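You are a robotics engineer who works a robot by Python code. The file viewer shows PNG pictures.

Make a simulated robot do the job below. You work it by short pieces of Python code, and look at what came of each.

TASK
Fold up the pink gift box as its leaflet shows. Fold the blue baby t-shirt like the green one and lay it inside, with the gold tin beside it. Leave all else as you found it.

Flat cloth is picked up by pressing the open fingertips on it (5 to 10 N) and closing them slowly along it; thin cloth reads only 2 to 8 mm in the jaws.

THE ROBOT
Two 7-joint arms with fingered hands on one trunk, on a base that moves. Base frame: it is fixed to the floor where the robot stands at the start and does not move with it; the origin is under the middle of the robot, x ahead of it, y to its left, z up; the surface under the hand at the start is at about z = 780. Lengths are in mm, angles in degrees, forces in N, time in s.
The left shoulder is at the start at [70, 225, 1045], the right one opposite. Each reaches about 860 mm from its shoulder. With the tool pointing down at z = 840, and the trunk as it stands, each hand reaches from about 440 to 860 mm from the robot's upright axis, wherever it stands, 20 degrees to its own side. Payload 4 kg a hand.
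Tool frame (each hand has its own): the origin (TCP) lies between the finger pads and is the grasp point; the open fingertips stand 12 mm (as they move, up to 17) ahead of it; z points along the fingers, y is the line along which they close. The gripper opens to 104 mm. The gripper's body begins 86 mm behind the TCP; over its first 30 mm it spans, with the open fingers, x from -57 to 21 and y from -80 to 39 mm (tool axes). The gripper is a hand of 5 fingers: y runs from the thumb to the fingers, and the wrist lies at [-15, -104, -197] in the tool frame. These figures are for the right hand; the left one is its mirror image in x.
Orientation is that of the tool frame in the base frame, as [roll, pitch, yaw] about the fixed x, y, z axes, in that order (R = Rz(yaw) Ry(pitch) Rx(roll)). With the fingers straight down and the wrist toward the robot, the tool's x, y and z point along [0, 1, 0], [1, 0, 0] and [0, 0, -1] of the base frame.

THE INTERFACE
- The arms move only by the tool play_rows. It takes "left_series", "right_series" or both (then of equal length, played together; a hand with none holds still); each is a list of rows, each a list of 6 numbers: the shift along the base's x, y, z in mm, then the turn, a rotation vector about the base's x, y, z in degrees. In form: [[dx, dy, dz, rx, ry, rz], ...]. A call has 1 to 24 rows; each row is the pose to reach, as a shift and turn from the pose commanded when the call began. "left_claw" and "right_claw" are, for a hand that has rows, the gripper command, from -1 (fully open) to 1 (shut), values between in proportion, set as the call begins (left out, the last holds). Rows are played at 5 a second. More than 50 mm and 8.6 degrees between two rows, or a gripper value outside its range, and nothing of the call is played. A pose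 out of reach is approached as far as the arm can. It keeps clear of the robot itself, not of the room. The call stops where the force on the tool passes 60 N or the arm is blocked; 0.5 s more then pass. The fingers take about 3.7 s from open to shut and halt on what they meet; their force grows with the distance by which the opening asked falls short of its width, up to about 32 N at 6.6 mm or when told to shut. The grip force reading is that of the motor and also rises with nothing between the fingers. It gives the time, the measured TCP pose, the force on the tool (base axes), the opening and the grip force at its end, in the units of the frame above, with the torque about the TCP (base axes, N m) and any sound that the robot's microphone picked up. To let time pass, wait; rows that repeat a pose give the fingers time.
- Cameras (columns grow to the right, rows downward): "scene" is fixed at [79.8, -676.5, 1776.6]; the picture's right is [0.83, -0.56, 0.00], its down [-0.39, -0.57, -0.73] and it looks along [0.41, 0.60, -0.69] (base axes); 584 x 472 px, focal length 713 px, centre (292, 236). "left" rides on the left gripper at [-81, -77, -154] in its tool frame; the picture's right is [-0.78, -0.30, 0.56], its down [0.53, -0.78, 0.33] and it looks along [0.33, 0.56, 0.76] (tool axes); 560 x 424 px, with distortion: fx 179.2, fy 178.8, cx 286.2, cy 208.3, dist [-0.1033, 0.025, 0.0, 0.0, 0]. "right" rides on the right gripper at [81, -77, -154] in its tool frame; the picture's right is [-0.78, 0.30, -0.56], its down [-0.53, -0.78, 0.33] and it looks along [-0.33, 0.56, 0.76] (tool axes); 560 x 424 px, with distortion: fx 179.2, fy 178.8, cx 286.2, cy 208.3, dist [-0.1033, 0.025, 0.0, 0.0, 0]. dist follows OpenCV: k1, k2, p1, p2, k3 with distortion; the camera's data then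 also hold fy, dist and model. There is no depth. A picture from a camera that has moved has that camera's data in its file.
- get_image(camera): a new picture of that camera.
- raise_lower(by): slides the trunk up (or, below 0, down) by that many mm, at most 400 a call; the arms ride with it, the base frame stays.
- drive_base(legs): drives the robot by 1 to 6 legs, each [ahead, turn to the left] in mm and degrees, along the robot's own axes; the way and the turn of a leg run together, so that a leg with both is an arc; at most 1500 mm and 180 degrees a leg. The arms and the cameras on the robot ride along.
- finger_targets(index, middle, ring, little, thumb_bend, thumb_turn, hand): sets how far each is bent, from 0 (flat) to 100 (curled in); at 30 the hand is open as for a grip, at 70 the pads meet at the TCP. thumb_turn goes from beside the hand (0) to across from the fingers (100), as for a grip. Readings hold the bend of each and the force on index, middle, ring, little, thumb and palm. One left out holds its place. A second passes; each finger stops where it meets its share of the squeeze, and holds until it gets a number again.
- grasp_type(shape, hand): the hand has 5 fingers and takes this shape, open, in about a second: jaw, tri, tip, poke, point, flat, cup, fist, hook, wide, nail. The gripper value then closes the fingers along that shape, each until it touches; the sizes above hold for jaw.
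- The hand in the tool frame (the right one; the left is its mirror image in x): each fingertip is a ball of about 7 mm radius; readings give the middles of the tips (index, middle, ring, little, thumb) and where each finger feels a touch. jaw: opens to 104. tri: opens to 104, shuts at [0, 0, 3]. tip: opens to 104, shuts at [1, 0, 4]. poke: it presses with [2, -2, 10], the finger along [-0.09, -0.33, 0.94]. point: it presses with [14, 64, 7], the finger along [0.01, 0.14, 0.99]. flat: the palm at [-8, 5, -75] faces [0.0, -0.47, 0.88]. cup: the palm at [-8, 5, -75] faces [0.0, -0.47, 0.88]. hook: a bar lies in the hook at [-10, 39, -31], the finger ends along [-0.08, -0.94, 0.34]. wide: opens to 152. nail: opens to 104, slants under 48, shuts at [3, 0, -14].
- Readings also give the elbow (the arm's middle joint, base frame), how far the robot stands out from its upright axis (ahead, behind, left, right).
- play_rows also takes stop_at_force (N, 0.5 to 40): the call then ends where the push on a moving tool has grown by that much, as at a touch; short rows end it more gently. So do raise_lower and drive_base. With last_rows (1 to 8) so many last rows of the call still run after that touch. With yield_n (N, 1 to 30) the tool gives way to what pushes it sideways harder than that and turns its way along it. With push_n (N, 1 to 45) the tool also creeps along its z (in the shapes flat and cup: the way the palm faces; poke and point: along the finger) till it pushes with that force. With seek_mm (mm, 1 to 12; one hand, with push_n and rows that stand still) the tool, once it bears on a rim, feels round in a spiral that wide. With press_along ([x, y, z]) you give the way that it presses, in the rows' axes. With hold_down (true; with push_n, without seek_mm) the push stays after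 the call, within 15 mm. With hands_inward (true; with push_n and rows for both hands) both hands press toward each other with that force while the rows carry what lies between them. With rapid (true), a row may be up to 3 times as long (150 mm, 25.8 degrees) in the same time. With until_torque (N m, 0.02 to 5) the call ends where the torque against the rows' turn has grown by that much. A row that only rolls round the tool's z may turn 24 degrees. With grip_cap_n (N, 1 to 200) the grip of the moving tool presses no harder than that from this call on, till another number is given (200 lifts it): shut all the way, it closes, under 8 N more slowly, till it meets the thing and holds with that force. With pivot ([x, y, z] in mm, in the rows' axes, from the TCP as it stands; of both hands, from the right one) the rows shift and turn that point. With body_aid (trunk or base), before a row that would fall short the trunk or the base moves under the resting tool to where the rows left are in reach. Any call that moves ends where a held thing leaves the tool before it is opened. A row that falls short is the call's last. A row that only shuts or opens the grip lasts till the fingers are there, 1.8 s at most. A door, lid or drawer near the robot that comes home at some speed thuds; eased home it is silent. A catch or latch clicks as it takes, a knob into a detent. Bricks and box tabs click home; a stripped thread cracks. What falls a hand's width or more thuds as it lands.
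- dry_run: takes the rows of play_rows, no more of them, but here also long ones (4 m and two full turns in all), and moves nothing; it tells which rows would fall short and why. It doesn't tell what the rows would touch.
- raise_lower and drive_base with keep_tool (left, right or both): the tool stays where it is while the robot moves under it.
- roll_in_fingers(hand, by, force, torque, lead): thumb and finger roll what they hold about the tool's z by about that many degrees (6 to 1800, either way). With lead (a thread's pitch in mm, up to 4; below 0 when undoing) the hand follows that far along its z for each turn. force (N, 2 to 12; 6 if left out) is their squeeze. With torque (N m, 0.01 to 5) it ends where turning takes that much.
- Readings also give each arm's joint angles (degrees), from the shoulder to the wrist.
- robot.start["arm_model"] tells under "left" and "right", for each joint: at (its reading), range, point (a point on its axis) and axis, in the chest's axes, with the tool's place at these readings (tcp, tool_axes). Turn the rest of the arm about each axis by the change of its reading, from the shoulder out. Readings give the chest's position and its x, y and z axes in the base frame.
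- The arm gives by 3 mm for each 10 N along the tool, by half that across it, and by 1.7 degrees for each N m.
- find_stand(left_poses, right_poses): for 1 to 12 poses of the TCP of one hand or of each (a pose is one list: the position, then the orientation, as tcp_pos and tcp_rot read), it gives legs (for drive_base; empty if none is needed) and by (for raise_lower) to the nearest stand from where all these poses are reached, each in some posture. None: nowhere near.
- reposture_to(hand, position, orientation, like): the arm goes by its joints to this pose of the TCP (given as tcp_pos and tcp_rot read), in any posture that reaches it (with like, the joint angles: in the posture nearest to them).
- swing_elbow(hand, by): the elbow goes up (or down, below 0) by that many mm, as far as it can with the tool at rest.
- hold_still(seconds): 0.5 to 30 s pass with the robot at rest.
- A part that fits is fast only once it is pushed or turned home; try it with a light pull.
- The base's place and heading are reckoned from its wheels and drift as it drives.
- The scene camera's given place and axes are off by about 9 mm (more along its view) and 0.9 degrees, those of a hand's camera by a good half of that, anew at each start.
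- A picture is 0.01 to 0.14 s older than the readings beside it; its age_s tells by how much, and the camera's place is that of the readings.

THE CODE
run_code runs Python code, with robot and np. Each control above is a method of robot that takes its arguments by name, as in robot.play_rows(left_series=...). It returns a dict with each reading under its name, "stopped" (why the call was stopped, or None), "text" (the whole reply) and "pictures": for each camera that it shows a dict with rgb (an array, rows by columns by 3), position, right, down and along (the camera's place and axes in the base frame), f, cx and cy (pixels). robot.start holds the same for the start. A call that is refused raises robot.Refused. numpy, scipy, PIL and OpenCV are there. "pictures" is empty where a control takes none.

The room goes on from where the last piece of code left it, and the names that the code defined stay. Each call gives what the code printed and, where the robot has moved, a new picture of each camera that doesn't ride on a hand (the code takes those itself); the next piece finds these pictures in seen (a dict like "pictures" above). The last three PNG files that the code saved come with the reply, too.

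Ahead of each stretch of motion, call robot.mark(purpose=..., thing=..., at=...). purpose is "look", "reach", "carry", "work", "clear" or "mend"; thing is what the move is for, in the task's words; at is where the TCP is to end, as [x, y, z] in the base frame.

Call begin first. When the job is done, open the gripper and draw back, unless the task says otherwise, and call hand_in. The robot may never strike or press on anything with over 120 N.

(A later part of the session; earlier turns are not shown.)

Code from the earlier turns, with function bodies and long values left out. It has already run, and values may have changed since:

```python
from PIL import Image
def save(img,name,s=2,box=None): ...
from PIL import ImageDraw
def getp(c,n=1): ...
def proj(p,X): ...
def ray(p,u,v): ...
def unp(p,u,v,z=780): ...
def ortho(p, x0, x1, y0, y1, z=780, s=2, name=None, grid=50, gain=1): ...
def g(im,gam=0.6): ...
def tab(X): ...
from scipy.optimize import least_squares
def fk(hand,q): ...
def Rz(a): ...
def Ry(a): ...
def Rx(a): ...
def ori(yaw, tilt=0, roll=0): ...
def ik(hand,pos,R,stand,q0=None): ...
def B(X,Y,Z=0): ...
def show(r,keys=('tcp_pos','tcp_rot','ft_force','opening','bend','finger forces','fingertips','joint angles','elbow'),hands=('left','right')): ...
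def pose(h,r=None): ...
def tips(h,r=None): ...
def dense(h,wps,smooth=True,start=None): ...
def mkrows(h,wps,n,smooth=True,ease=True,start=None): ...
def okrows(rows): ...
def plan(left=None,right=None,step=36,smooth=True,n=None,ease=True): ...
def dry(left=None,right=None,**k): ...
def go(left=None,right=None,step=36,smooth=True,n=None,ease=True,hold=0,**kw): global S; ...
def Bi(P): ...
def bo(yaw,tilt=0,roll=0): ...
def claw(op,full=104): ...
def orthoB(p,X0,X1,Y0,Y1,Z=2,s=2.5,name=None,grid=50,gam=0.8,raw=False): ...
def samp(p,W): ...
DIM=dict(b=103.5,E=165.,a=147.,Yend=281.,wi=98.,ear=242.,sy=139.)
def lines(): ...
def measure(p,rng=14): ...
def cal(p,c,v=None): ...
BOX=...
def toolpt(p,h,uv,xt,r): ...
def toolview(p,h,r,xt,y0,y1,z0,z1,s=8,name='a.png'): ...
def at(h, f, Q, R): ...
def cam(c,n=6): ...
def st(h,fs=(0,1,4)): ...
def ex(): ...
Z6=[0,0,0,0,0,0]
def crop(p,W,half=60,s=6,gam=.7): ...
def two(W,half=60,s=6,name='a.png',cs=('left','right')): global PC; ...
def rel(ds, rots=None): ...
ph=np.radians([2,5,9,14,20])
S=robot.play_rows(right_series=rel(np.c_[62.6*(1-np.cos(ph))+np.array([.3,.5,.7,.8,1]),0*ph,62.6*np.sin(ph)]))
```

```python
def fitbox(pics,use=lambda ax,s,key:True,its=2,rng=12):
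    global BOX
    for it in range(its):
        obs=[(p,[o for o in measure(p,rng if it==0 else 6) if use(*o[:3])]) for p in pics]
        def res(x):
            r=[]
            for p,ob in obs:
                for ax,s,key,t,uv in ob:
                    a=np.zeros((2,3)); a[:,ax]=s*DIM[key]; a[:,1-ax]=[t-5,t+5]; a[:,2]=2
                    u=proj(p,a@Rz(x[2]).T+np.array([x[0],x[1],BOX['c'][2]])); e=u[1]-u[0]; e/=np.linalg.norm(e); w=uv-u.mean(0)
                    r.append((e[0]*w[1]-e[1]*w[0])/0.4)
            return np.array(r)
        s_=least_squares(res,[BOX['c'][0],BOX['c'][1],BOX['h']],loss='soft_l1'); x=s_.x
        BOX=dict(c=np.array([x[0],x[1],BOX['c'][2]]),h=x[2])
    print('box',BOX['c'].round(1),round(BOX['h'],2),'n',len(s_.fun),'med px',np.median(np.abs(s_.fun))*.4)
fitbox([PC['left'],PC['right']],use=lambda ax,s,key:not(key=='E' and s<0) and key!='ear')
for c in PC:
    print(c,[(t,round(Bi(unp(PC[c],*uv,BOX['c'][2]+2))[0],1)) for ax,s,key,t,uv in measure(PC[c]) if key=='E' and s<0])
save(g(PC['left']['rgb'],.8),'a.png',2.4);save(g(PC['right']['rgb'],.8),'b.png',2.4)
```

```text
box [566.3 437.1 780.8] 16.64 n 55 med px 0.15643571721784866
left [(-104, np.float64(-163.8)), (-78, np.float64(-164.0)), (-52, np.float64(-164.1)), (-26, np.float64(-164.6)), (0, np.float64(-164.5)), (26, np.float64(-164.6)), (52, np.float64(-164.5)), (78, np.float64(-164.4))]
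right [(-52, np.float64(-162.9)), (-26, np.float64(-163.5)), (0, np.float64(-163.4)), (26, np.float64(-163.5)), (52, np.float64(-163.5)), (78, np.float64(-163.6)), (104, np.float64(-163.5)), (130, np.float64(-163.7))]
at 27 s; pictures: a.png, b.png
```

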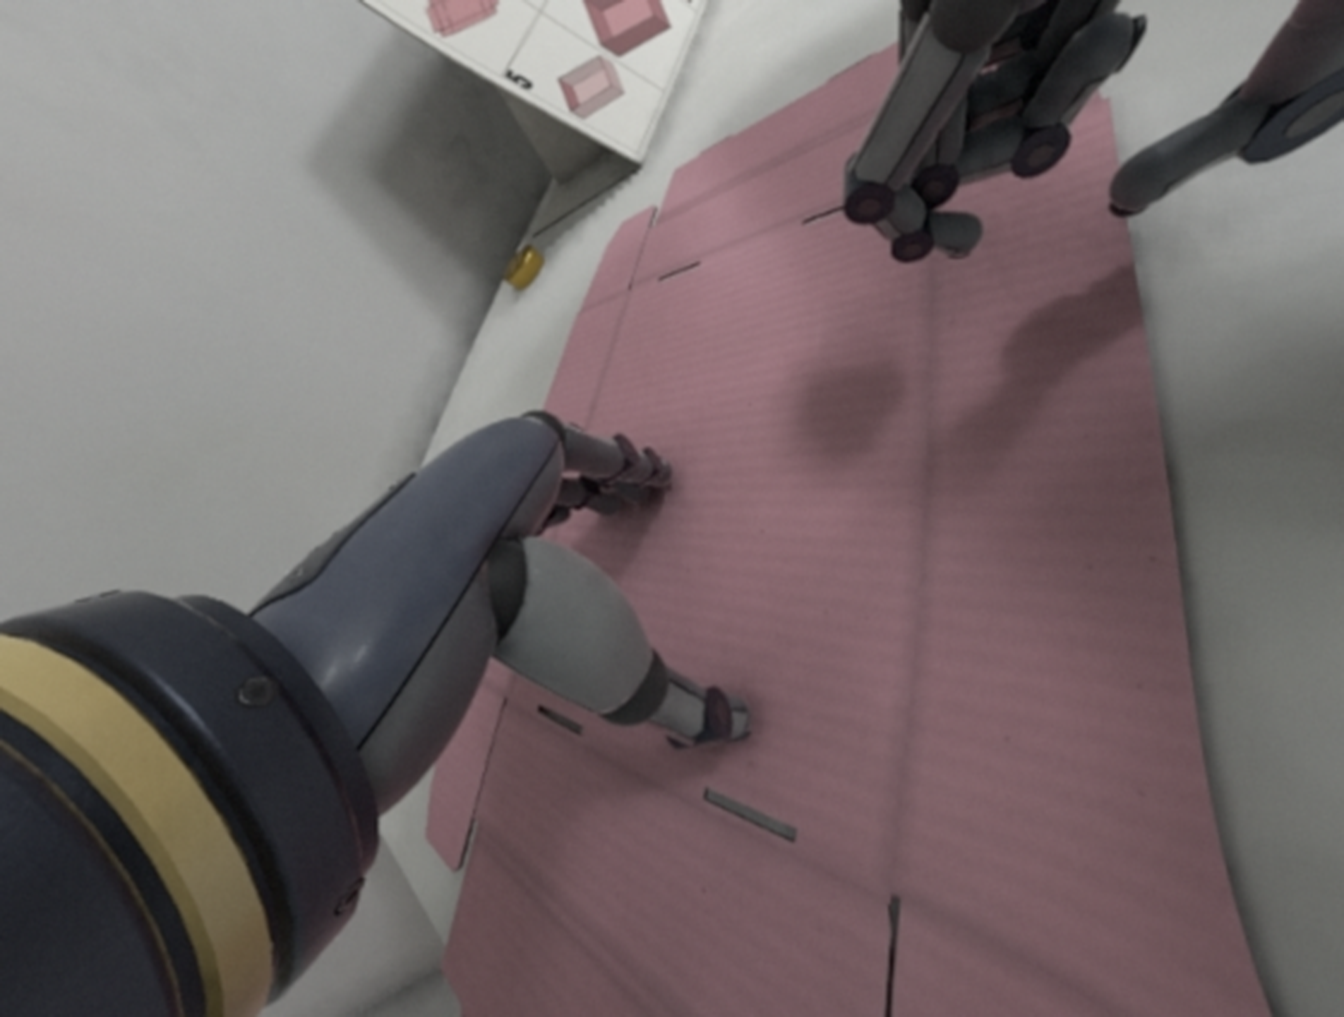

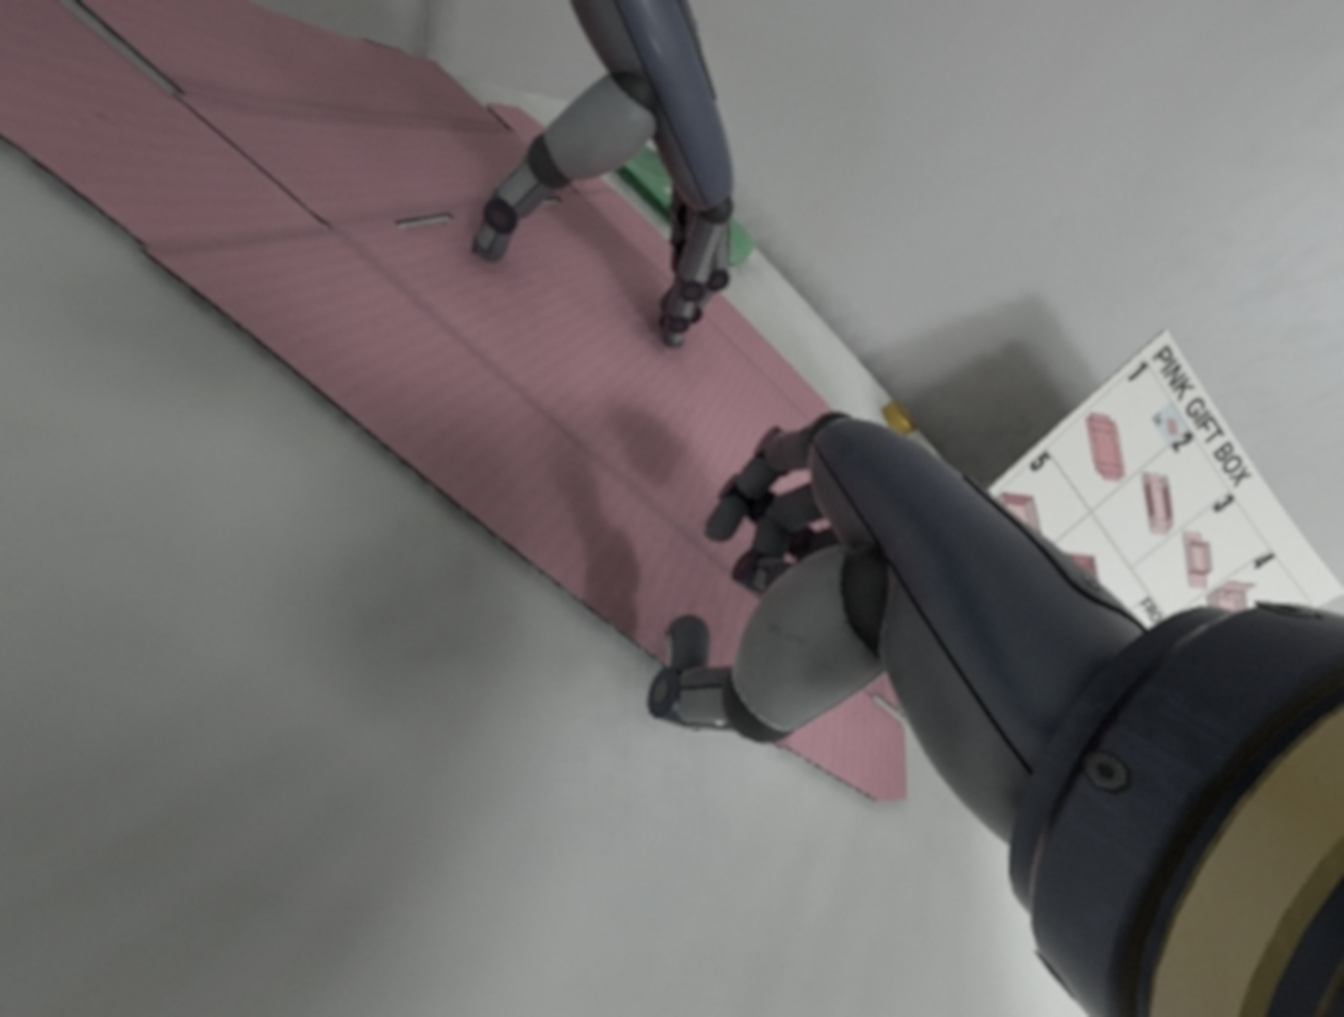

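```python
robot.mark(purpose='mend',thing='pink gift box, near long wall',at=B(-152,-68,-4).round().tolist())
S=robot.finger_targets(index=92,hand='right')
print(S['right_fingertips'])
Rr=bo(3,-6)
go(None,[at('right',4,(-176,-60,20),Rr),at('right',4,(-177,-60,12),Rr)],step=8)
S=robot.play_rows(left_series=[Z6]*3,push_n=22,hold_down=True)
S=robot.play_rows(right_series=[Z6]*5,push_n=4,press_along=[0,0,-1])
st('left');st('right');ex()
print([l for l in S['text'].split('\n') if 'touch' in l])
two(tips('right')[4],half=45,s=8)
```

```text
[[5.3, -7.2, -35.1], [-9.0, -4.8, -46.9], [-25.2, -6.7, -55.0], [-36.2, -8.8, -62.2], [2.4, -24.1, -15.3]]
left tcpB [-10.1  64.3  12. ] tipsB [[17.4, 13.3, 10.4], [31.9, 21.2, 9.1], [-42.5, 111.5, 9.5]] F_B [ 0.4  0.1 20.8] ff [0.0, 12.8, 0.1, 0.0, 7.4, 0.0] open 94.0
right tcpB [-155.1  -61.1  -11.7] tipsB [[-165.4, -57.5, 32.0], [-154.6, -70.2, 35.4], [-178.2, -60.7, 6.8]] F_B [-0.6 -0.7  4.4] ff [0.1, 0.1, 0.0, 0.1, 4.8, 0.0] open 14.0
  t 33.9 stopped: None | 
['left_touch: [-, [7.4, 62.3, 11.8], -, -, [-3.7, -62.5, 7.7]]', 'right_touch: [-, -, -, -, [-2.5, -18.9, -9.5]]']
at 35 s; pictures: scene, a.png
```

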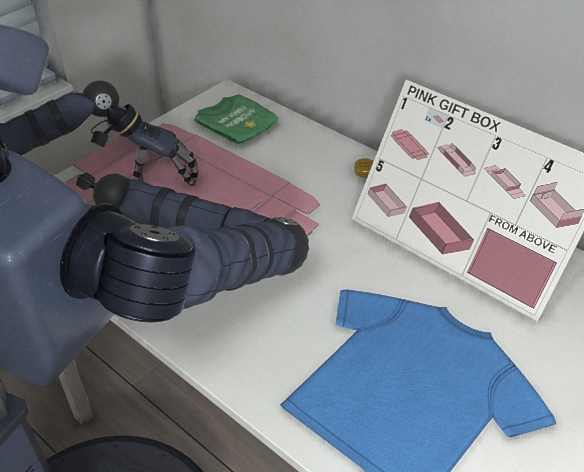

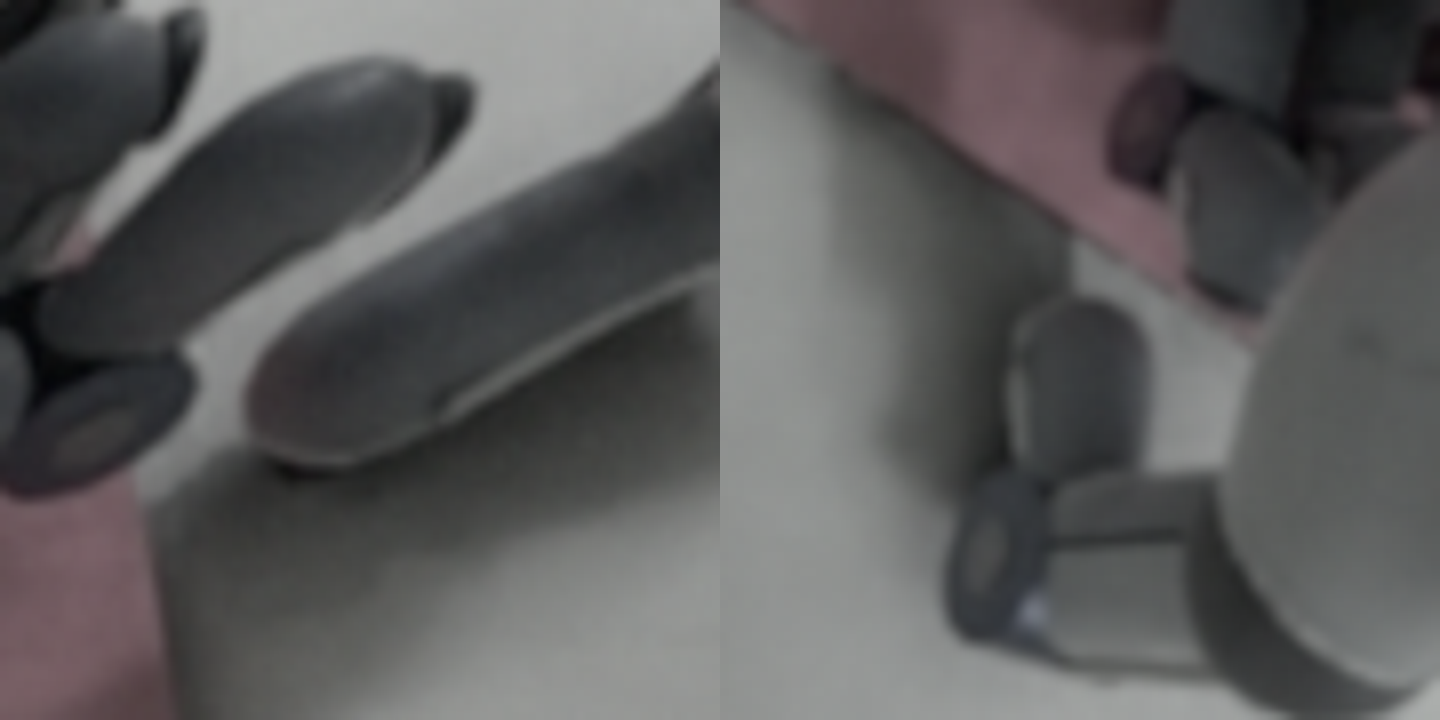

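```python
def touch(h):
    p,R=pose(h); out=[]
    for l in S['text'].split('\n'):
        if l.startswith(h+'_touch'):
            import re
            for m in re.findall(r'\[([-\d.]+), ([-\d.]+), ([-\d.]+)\]',l): out.append(Bi(p+R@np.array(m,float)).round(1).tolist())
            print(l,'B:',out)
S=robot.play_rows(right_series=rel([[4,0,0],[8,0,0],[12,0,0],[15,0,0],[17,0,0]]))
st('left');st('right');ex();touch('right');touch('left')
two(tips('right')[4],half=45,s=8)
old=dict(BOX); fitbox([PC['left'],PC['right']],use=lambda ax,s,key:not(key=='E' and s<0) and key!='ear')
for c in PC:
    print(c,[(t,float(round(Bi(unp(PC[c],*uv,BOX['c'][2]+2))[0],1))) for ax,s,key,t,uv in measure(PC[c]) if key=='E' and s<0])
st('right')
```

```text
left tcpB [-10.2  64.4  12.2] tipsB [[17.3, 13.5, 10.7], [32.3, 22.0, 9.8], [-42.5, 111.6, 9.6]] F_B [ 2.2  1.9 21.6] ff [0.1, 15.0, 0.1, 0.0, 5.9, 0.0] open 94.0
right tcpB [-142.8  -60.5  -10.7] tipsB [[-153.0, -57.1, 33.1], [-142.1, -69.8, 36.4], [-167.9, -60.6, 7.8]] F_B [-10.6  -2.5   8.1] ff [0.0, 0.0, 0.1, 0.0, 18.5, 0.1] open 15.8
  t 38.8 stopped: None | 
right_touch: [-, -, -, -, [-0.6, -20.7, -9.0]] B: [[-162.4, -62.3, 0.5]]
left_touch: [-, [6.6, 61.6, 11.3], -, -, [-4.0, -63.1, 7.4]] B: [[30.4, 17.2, 2.8], [-48.9, 114.1, 3.0]]
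box [566.8 437.1 780.8] 16.77 n 60 med px 0.23664574912101433
left [(-26, -165.3), (0, -164.9), (26, -165.0), (52, -164.8), (78, -164.7)]
right [(-26, -164.4), (0, -164.0), (26, -164.0), (52, -163.9), (78, -163.8), (104, -163.7), (130, -163.7)]
right tcpB [-143.5  -60.1  -10.7] tipsB [[-153.7, -56.7, 33.1], [-142.8, -69.3, 36.4], [-168.6, -60.1, 7.8]] F_B [-10.7  -2.4   8.1] ff [0.0, 0.0, 0.1, 0.0, 18.5, 0.1] open 15.8
at 40 s; pictures: scene, a.png
```

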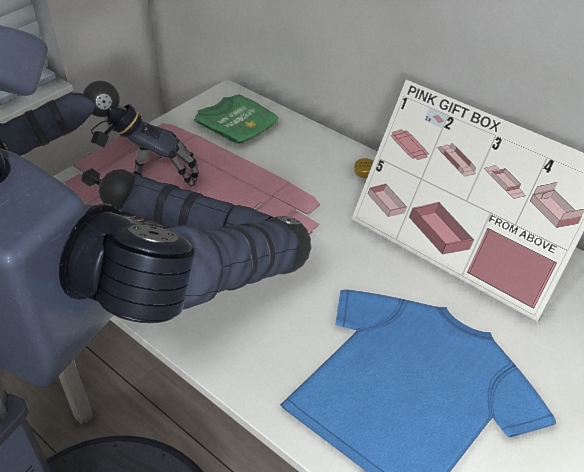

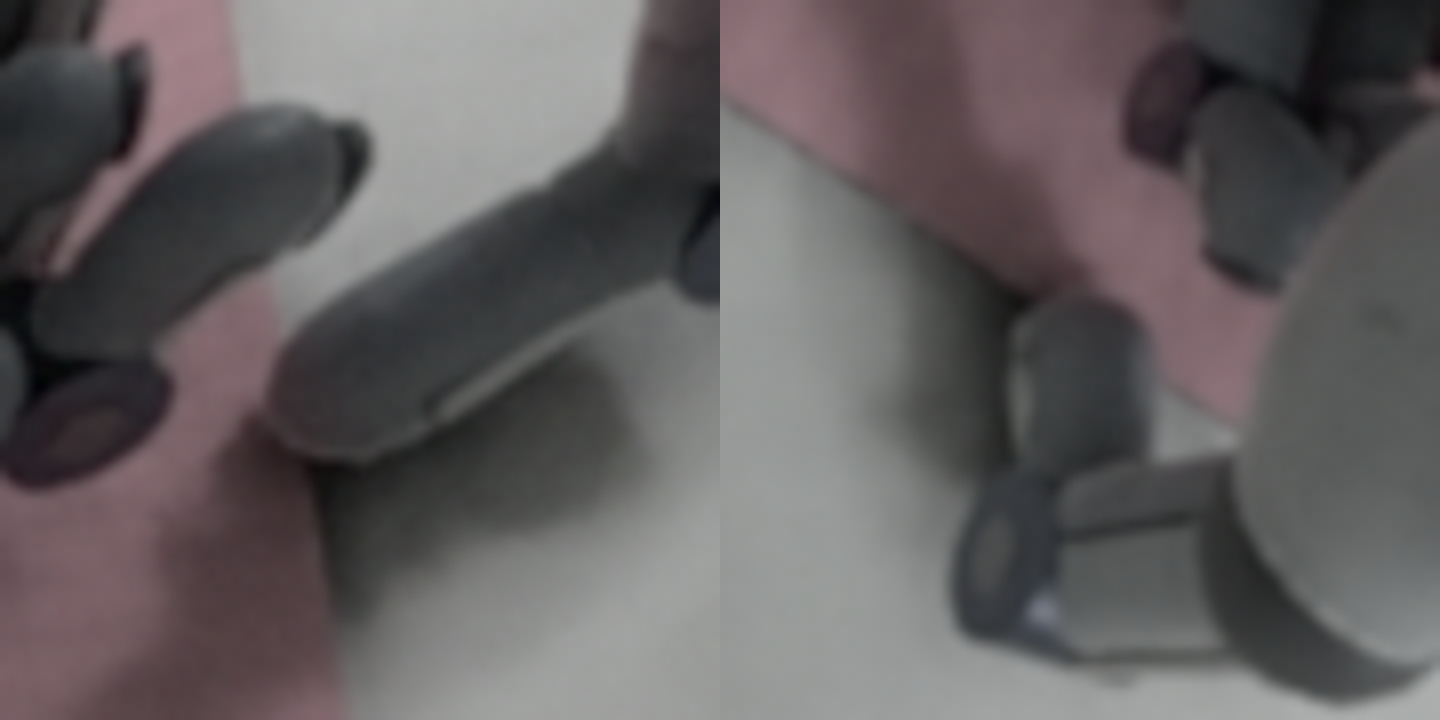

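```python
S=robot.play_rows(right_series=rel([[0,0,2.5],[0.2,0,5],[0.4,0,8],[0.7,0,11]]))
st('left');st('right');ex();touch('right')
two(tips('right')[4],half=60,s=6)
```

```text
left tcpB [-9.5 64.4 11.8] tipsB [[17.9, 13.5, 10.1], [32.5, 22.1, 9.2], [-42.1, 111.2, 9.3]] F_B [ 2.7  1.2 21.6] ff [0.1, 13.0, 0.0, 0.0, 7.1, 0.1] open 93.5
right tcpB [-140.4  -61.9   -4.6] tipsB [[-150.8, -58.2, 39.1], [-139.9, -70.8, 42.6], [-166.8, -61.6, 10.6]] F_B [-6.3 -1.8 -1.5] ff [0.1, 0.1, 0.0, 0.0, 12.6, 0.1] open 17.5
  t 43.7 stopped: None | 
right_touch: [-, -, -, -, [1.4, -23.1, -7.9]] B: [[-162.7, -61.6, 5.7]]
at 45 s; pictures: scene, a.png
```

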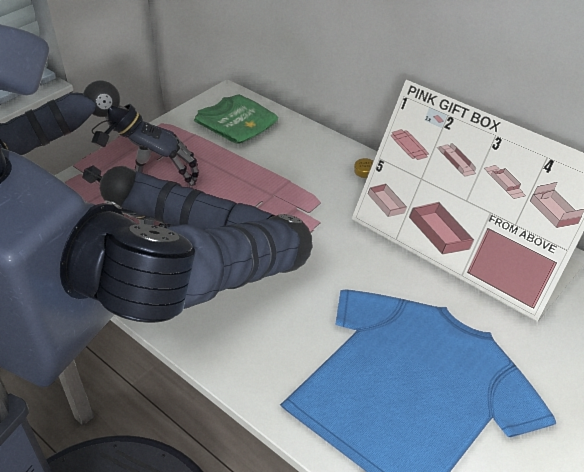

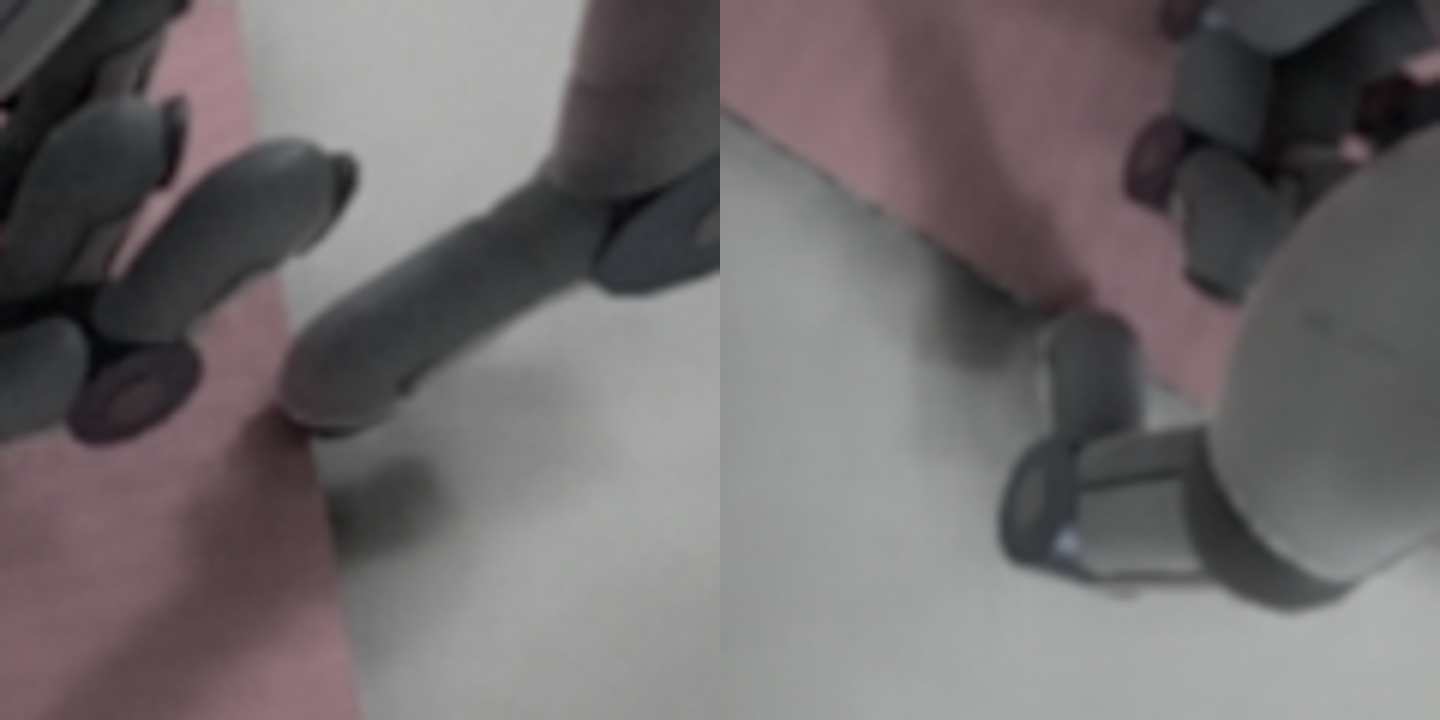

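```python
def arcrel(r0,a0,rs,as_):
    rs=np.array(rs,float); a=np.radians(as_); a0=np.radians(a0)
    return np.c_[r0*np.cos(a0)-rs*np.cos(a),rs*np.sin(a)-r0*np.sin(a0)]
d=arcrel(54.5,10.5,[54.5,54.8,55,55.5,56,56.5,57],[15,21,27,33,39,45,50])
S=robot.play_rows(right_series=rel(np.c_[d[:,0],0*d[:,0],d[:,1]]))
st('left');st('right');ex();touch('right')
two(tips('right')[4],half=120,s=3)
```

```text
left tcpB [-9.1 64.5 11.9] tipsB [[18.9, 13.8, 10.2], [33.4, 22.6, 9.3], [-42.2, 110.9, 9.4]] F_B [ 4.   2.3 21.5] ff [0.0, 12.8, 0.1, 0.0, 8.2, 0.0] open 94.0
right tcpB [-124.6  -62.    28.9] tipsB [[-135.0, -58.4, 72.6], [-124.1, -71.0, 76.1], [-152.2, -62.4, 43.4]] F_B [-7.4 -3.4 -2.7] ff [0.0, 0.1, 0.1, 0.0, 9.9, 0.0] open 18.8
  t 49.1 stopped: None | 
right_touch: [-, -, -, -, [-2.4, -22.7, -5.5]] B: [[-146.5, -65.6, 36.7]]
at 51 s; pictures: scene, a.png
```

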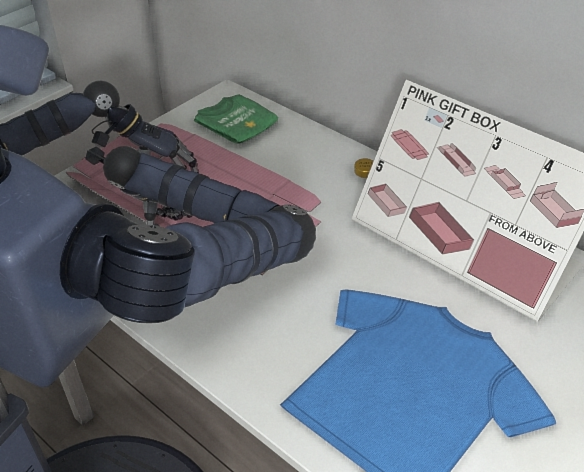

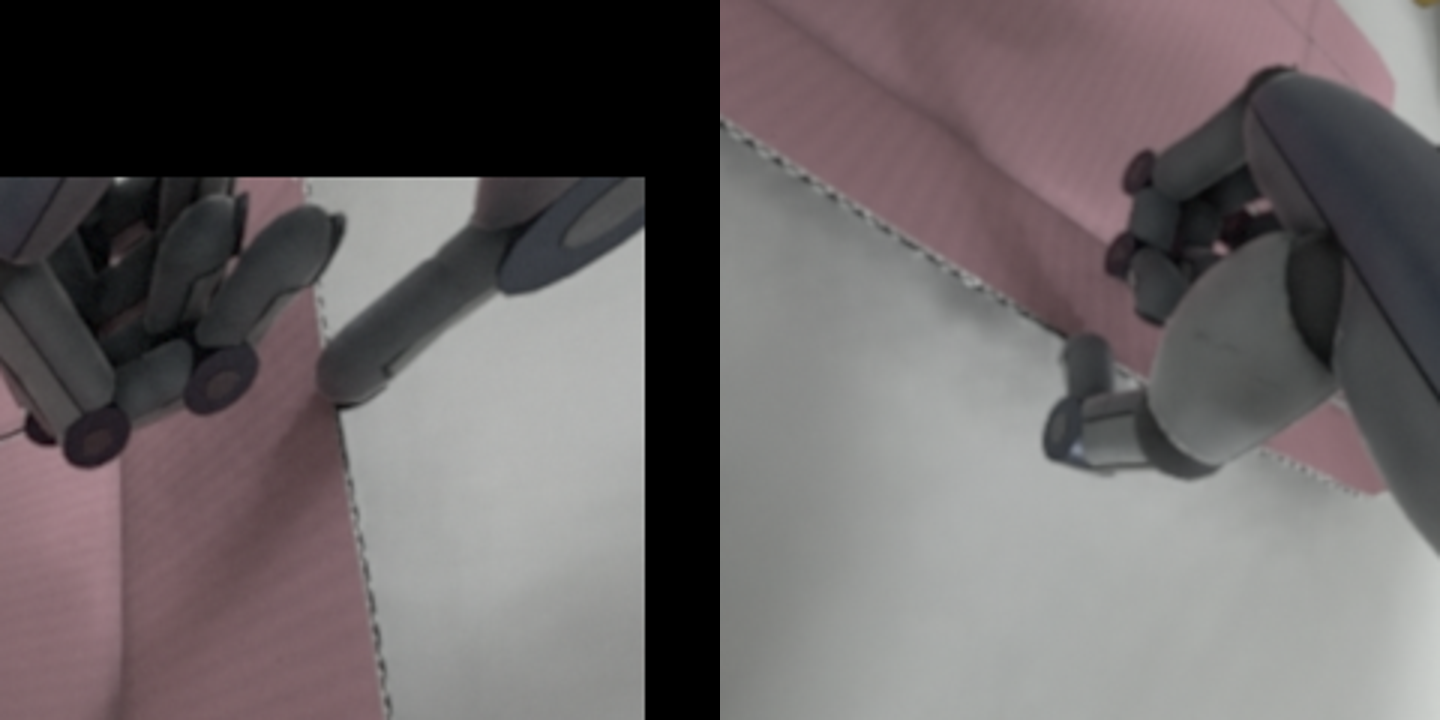

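```python
def boxlines(near=0,far=0,ears=(0,0,0,0),ends=((0,0),(0,0))):
    # wire model in box frame; ears: near-left, near-right, far-left, far-right; ends: left,right (wall angle, inner fold)
    b=101.6;Hh=62.6;a=145.;L=[]
    L.append([(-b,-148.4,1),(b,-148.4,1),(b,148.4,1),(-b,148.4,1),(-b,-148.4,1)])
    for sx,ang,es in ((-1,near,ears[:2]),(1,far,ears[2:])):
        t=np.radians(ang); u=np.array([sx*np.cos(t),0,np.sin(t)]); n=np.array([-sx*np.sin(t),0,np.cos(t)]); o=np.array([sx*b,0,1.]); y=np.array([0,1.,0])
        L.append([o-a*y,o-a*y+Hh*u,o+a*y+Hh*u,o+a*y])
        for sy,e in zip((1,-1),es):
            e=np.radians(e); v=sy*y*np.cos(e)+n*np.sin(e); r=o+sy*a*y
            L.append([r+2*u,r+2*u+90*v,r+9*u+97*v,r+45*u+97*v,r+56*u+73*v,r+61*u])
    for sy,(w,i) in zip((1,-1),ends):
        t=np.radians(w); o=np.array([0,sy*148.4,1.]); x=np.array([1.,0,0])
        dirf=lambda t: np.array([0,sy*np.cos(t),np.sin(t)])
        p1=o+62.5*dirf(t); p2=p1+7*dirf(t+np.radians(i/2)); p3=p2+61.3*dirf(t+np.radians(i))
        L.append([o-102*x,p1-102*x,p1+102*x,o+102*x]); L.append([p2+98*x,p2-98*x,p3-95*x,p3+95*x,p2+98*x])
    return L
def overlay(p,L,name,s=2.4,gam=.8):
    im=Image.fromarray(g(p['rgb'],gam).astype(np.uint8)); im=im.resize((int(im.width*s),int(im.height*s)),Image.BICUBIC); dr=ImageDraw.Draw(im,'RGBA')
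    for l in L:
        l=np.array(l,float)
        for a,b in zip(l[:-1],l[1:]):
            W=np.linspace(a,b,12)@Rz(BOX['h']).T+BOX['c']; d=W-p['position']; z=d@p['along']; ok=z>0.42*np.linalg.norm(d,axis=1)
            uv=proj(p,W)*s
            for k in range(11):
                if ok[k] and ok[k+1]: dr.line([tuple(uv[k]),tuple(uv[k+1])],fill=(0,255,255,150),width=1)
    im.save(name)
def look(L=None,cs=('left','right'),n=6):
    global PC
    PC={c:cam(c,n) for c in cs}
    for c,nm in zip(cs,('a.png','b.png','c.png')): overlay(PC[c],L or [],nm)
look(boxlines(38))
```

```text
at 54 s; pictures: a.png, b.png
```

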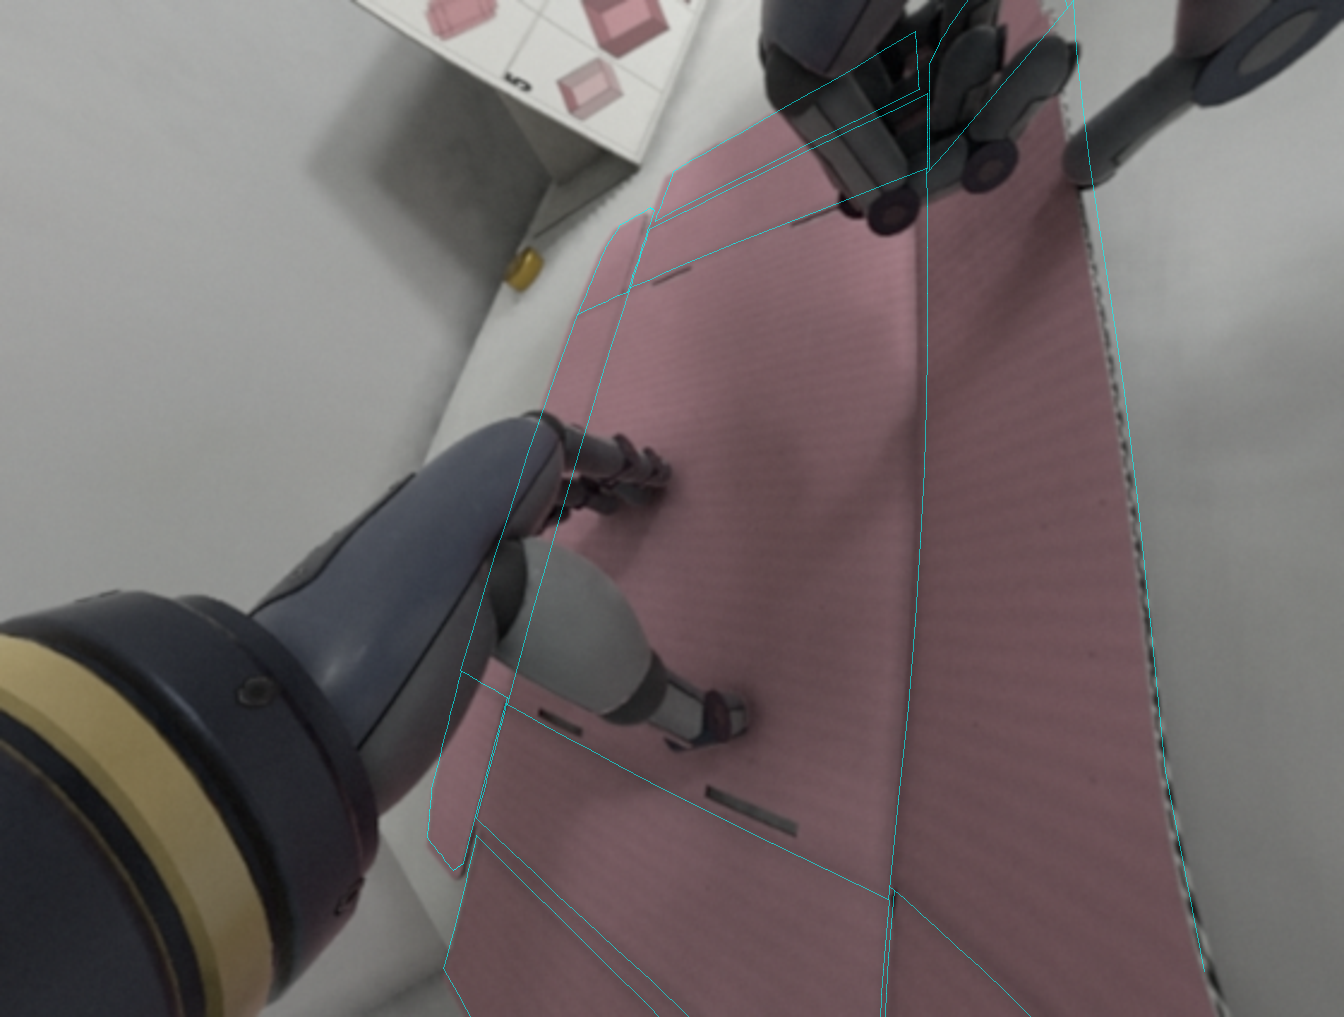

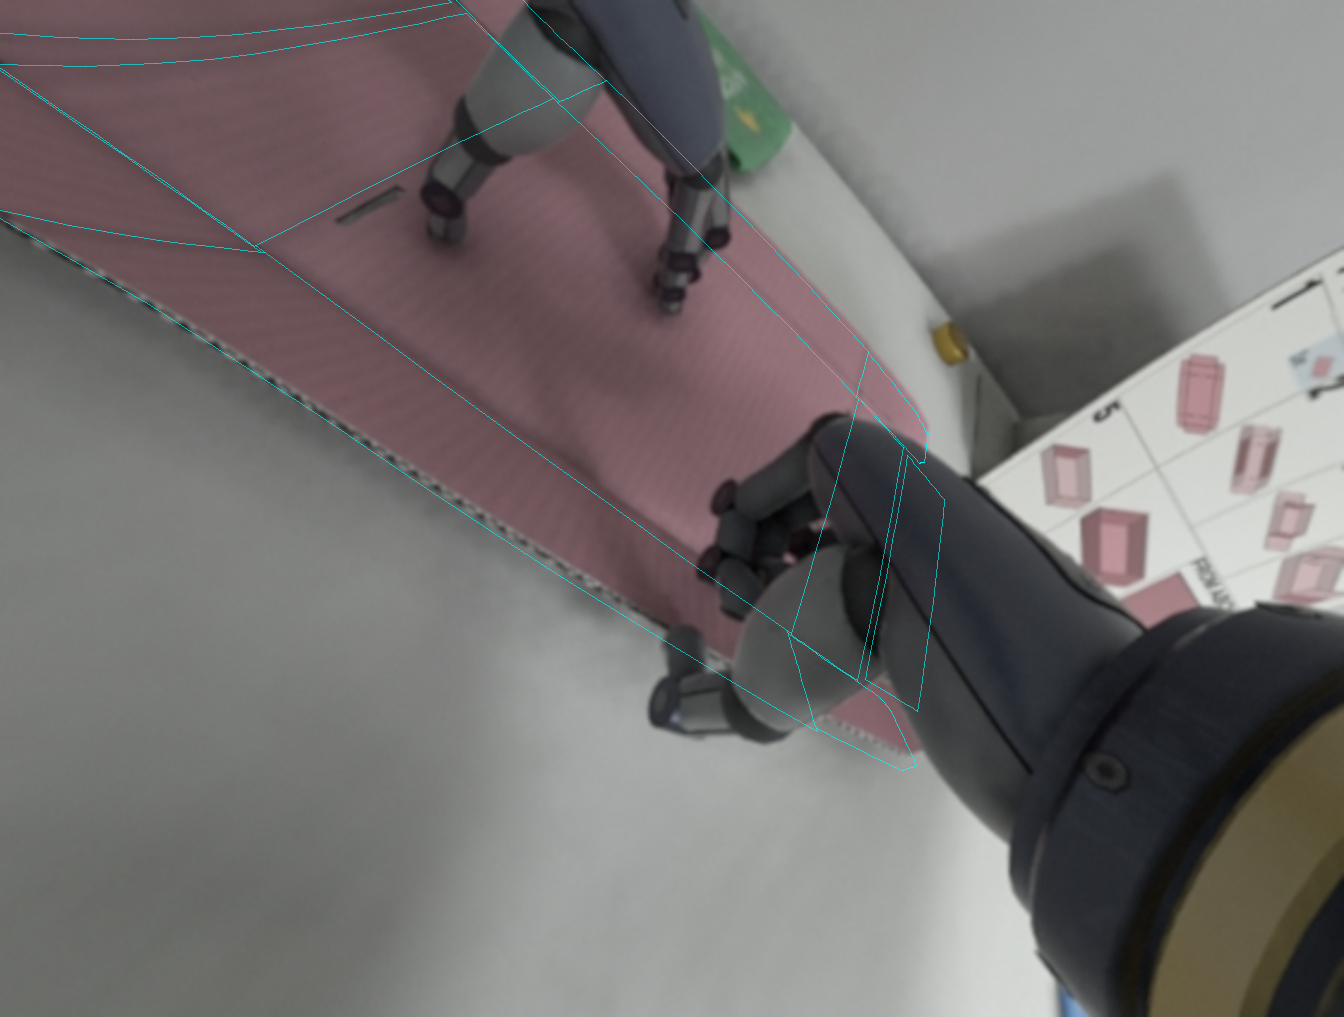

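```python
d=arcrel(58.6,45.3,[59,59,59,58.5,57.5,56,54.5],[53,61,69,77,85,93,100])
S=robot.play_rows(right_series=rel(np.c_[d[:,0],0*d[:,0],d[:,1]]))
st('left');st('right');ex();touch('right')
look(boxlines(88))
```

```text
left tcpB [-10.2  64.5  11.8] tipsB [[17.2, 13.6, 9.8], [34.6, 21.2, 9.5], [-42.0, 109.4, 9.7]] F_B [ 3.5  1.  21.8] ff [0.0, 11.3, 0.0, 0.1, 9.8, 0.0] open 92.8
right tcpB [-72.3 -61.   43.7] tipsB [[-82.6, -57.5, 87.4], [-71.7, -70.1, 90.8], [-96.2, -60.3, 61.4]] F_B [-5.5  0.4  2.4] ff [0.0, 0.0, 0.0, 0.0, 4.4, 0.0] open 15.2
  t 57.9 stopped: None | 
right_touch: [-, -, -, -, [1.2, -19.9, -14.9]] B: [[-90.6, -60.8, 60.6]]
at 59 s; pictures: scene, a.png, b.png
```

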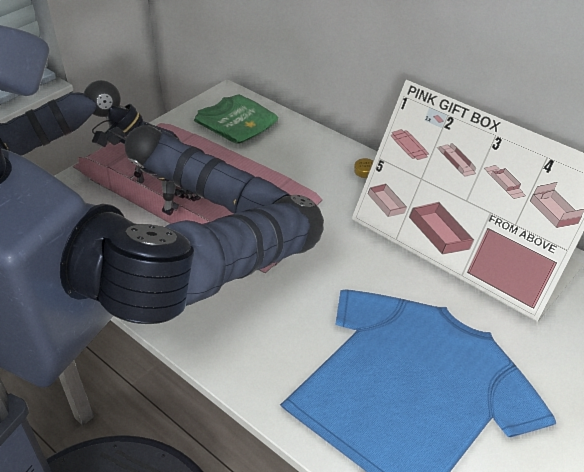

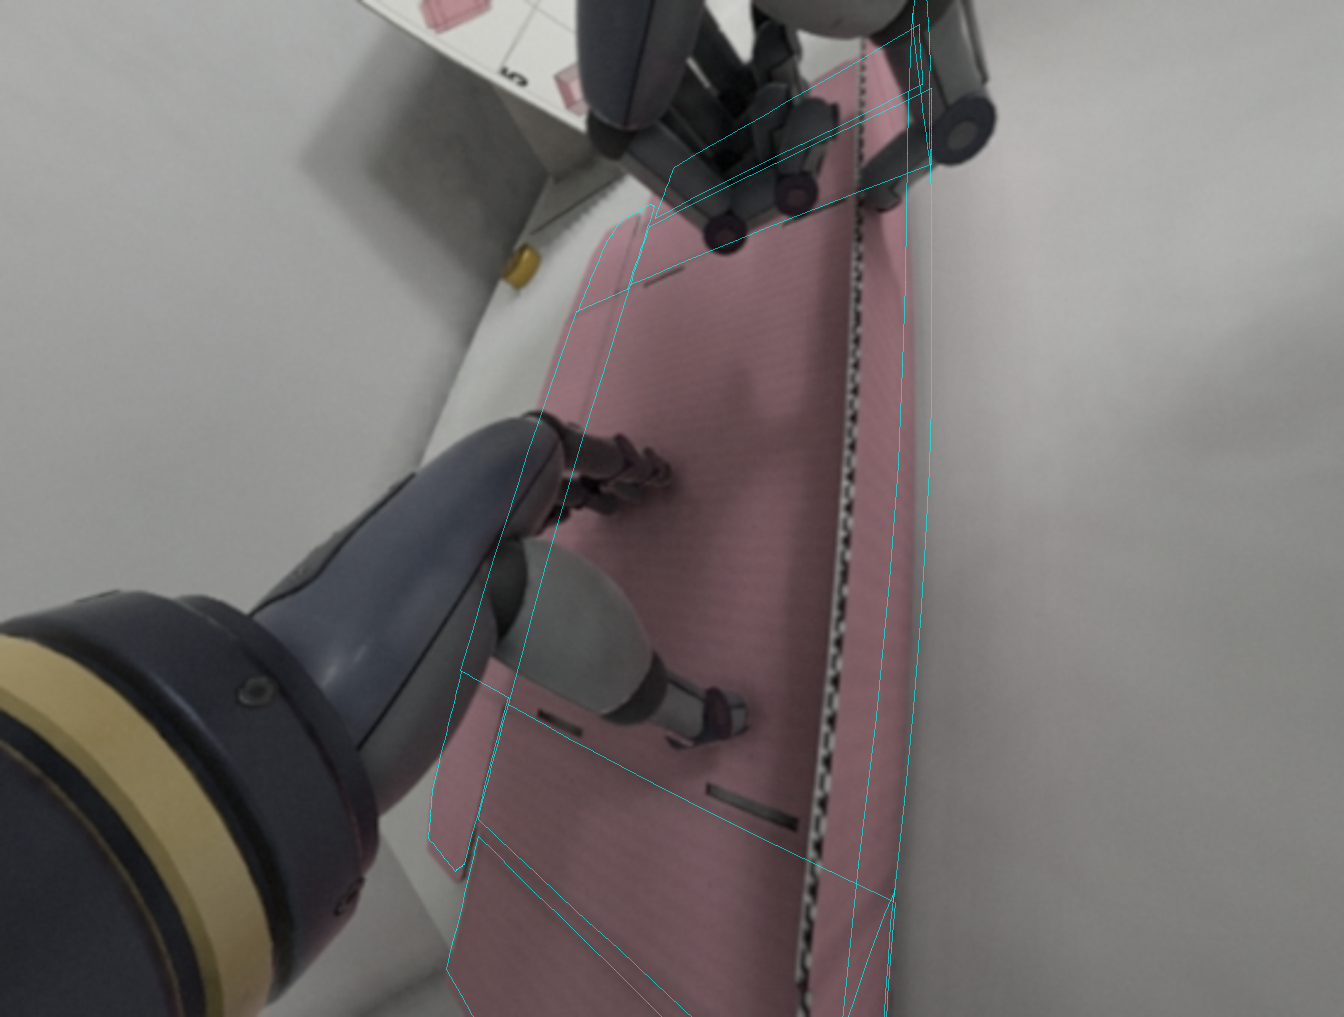

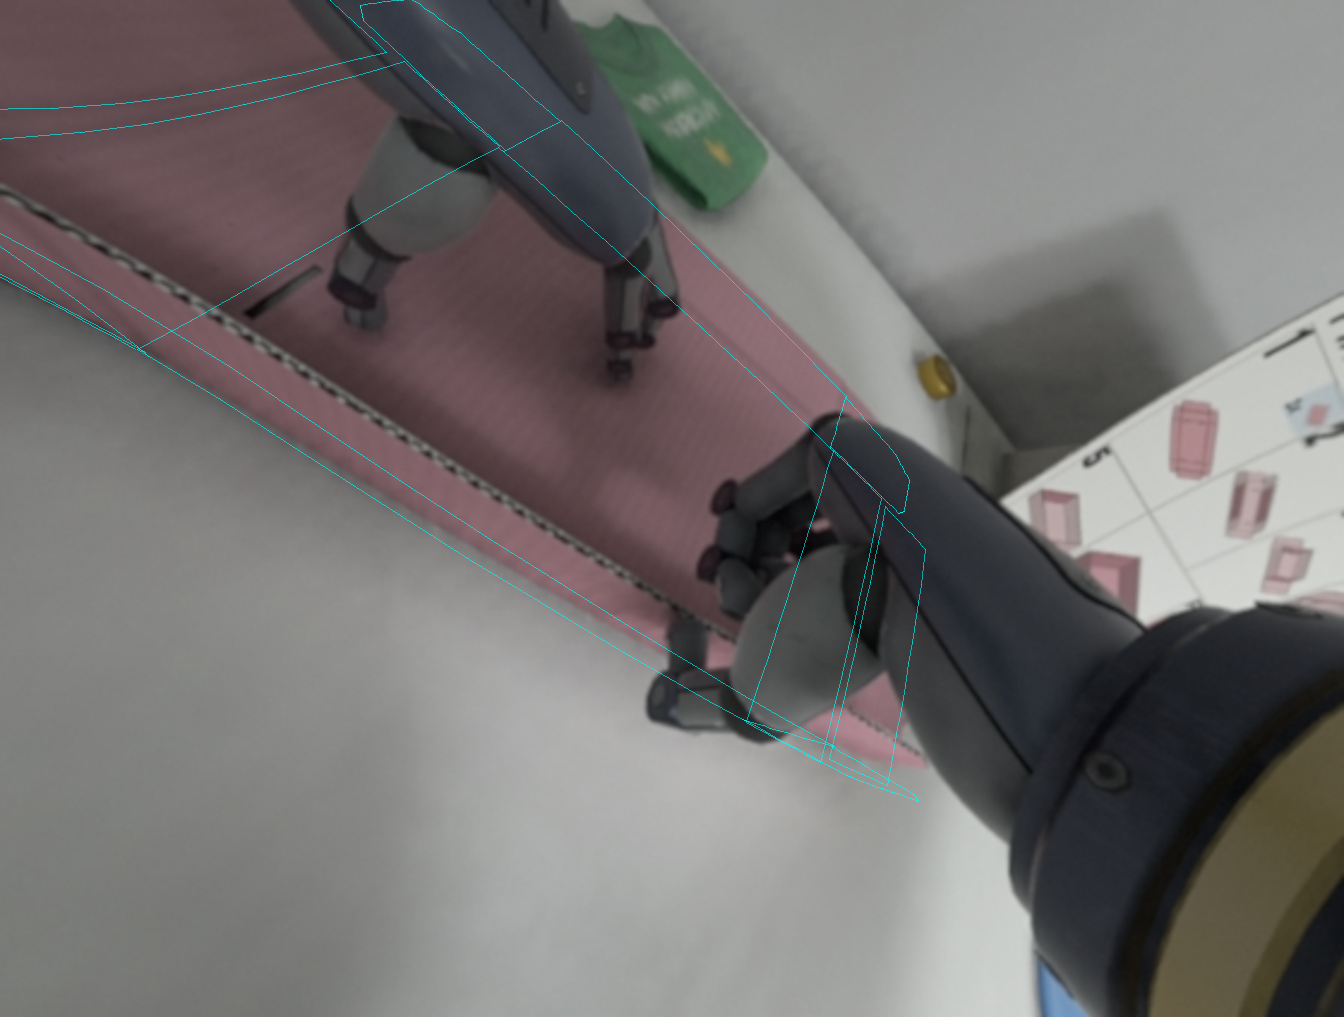

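```python
fitbox([PC['left'],PC['right']],use=lambda ax,s,key:not(ax==0 and s<0) and key!='ear',its=3,rng=14)
st('left');st('right')
Rr=pose('right')[1]
def wallpt(ang,r,Y,off=8.5,sx=-1):
    # ball centre against the outer face of a long wall
    t=np.radians(ang); u=np.array([sx*np.cos(t),0,np.sin(t)]); n=np.array([-sx*np.sin(t),0,np.cos(t)])
    return np.array([sx*101.6,Y,1.5])+r*u-off*n
tt=np.array([2.4,-24.1,-15.3])
Yc=Bi(tips('right')[4])[1]
go(None,[at('right',tt,wallpt(a,r,Yc),Rr) for a,r in ((102,55),(112,54),(120,54),(126,54))],step=6)
st('left');st('right');ex();touch('right')
look(boxlines(122))
```

```text
box [572.4 438.2 780.8] 18.87 n 26 med px 0.06484394732638492
left tcpB [-13.5  65.7  11.8] tipsB [[12.1, 13.7, 9.8], [29.7, 20.7, 9.5], [-43.6, 111.7, 9.7]] F_B [ 3.6  0.9 21.8] ff [0.0, 11.3, 0.0, 0.1, 9.8, 0.0] open 92.8
right tcpB [-80.1 -57.5  43.7] tipsB [[-90.3, -53.6, 87.4], [-79.9, -66.7, 90.8], [-104.0, -55.9, 61.4]] F_B [-5.5  0.6  2.4] ff [0.0, 0.0, 0.0, 0.0, 4.4, 0.0] open 15.2
left tcpB [-13.8  65.4  12.4] tipsB [[11.6, 13.4, 10.9], [23.7, 24.3, 9.6], [-45.0, 112.8, 9.6]] F_B [ 1.4  1.5 23.2] ff [0.0, 16.1, 0.0, 0.1, 6.6, 0.0] open 91.0
right tcpB [-55.  -57.5  32.5] tipsB [[-65.2, -53.6, 76.2], [-54.8, -66.6, 79.7], [-80.4, -55.8, 49.6]] F_B [-4.9 -0.3  2.1] ff [0.0, 0.0, 0.0, 0.0, 4.9, 0.1] open 16.2
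  t 62.9 stopped: None | 
right_touch: [-, -, -, -, [-1.9, -20.4, -5.4]] B: [[-74.7, -59.7, 40.0]]
at 64 s; pictures: scene, a.png, b.png
```

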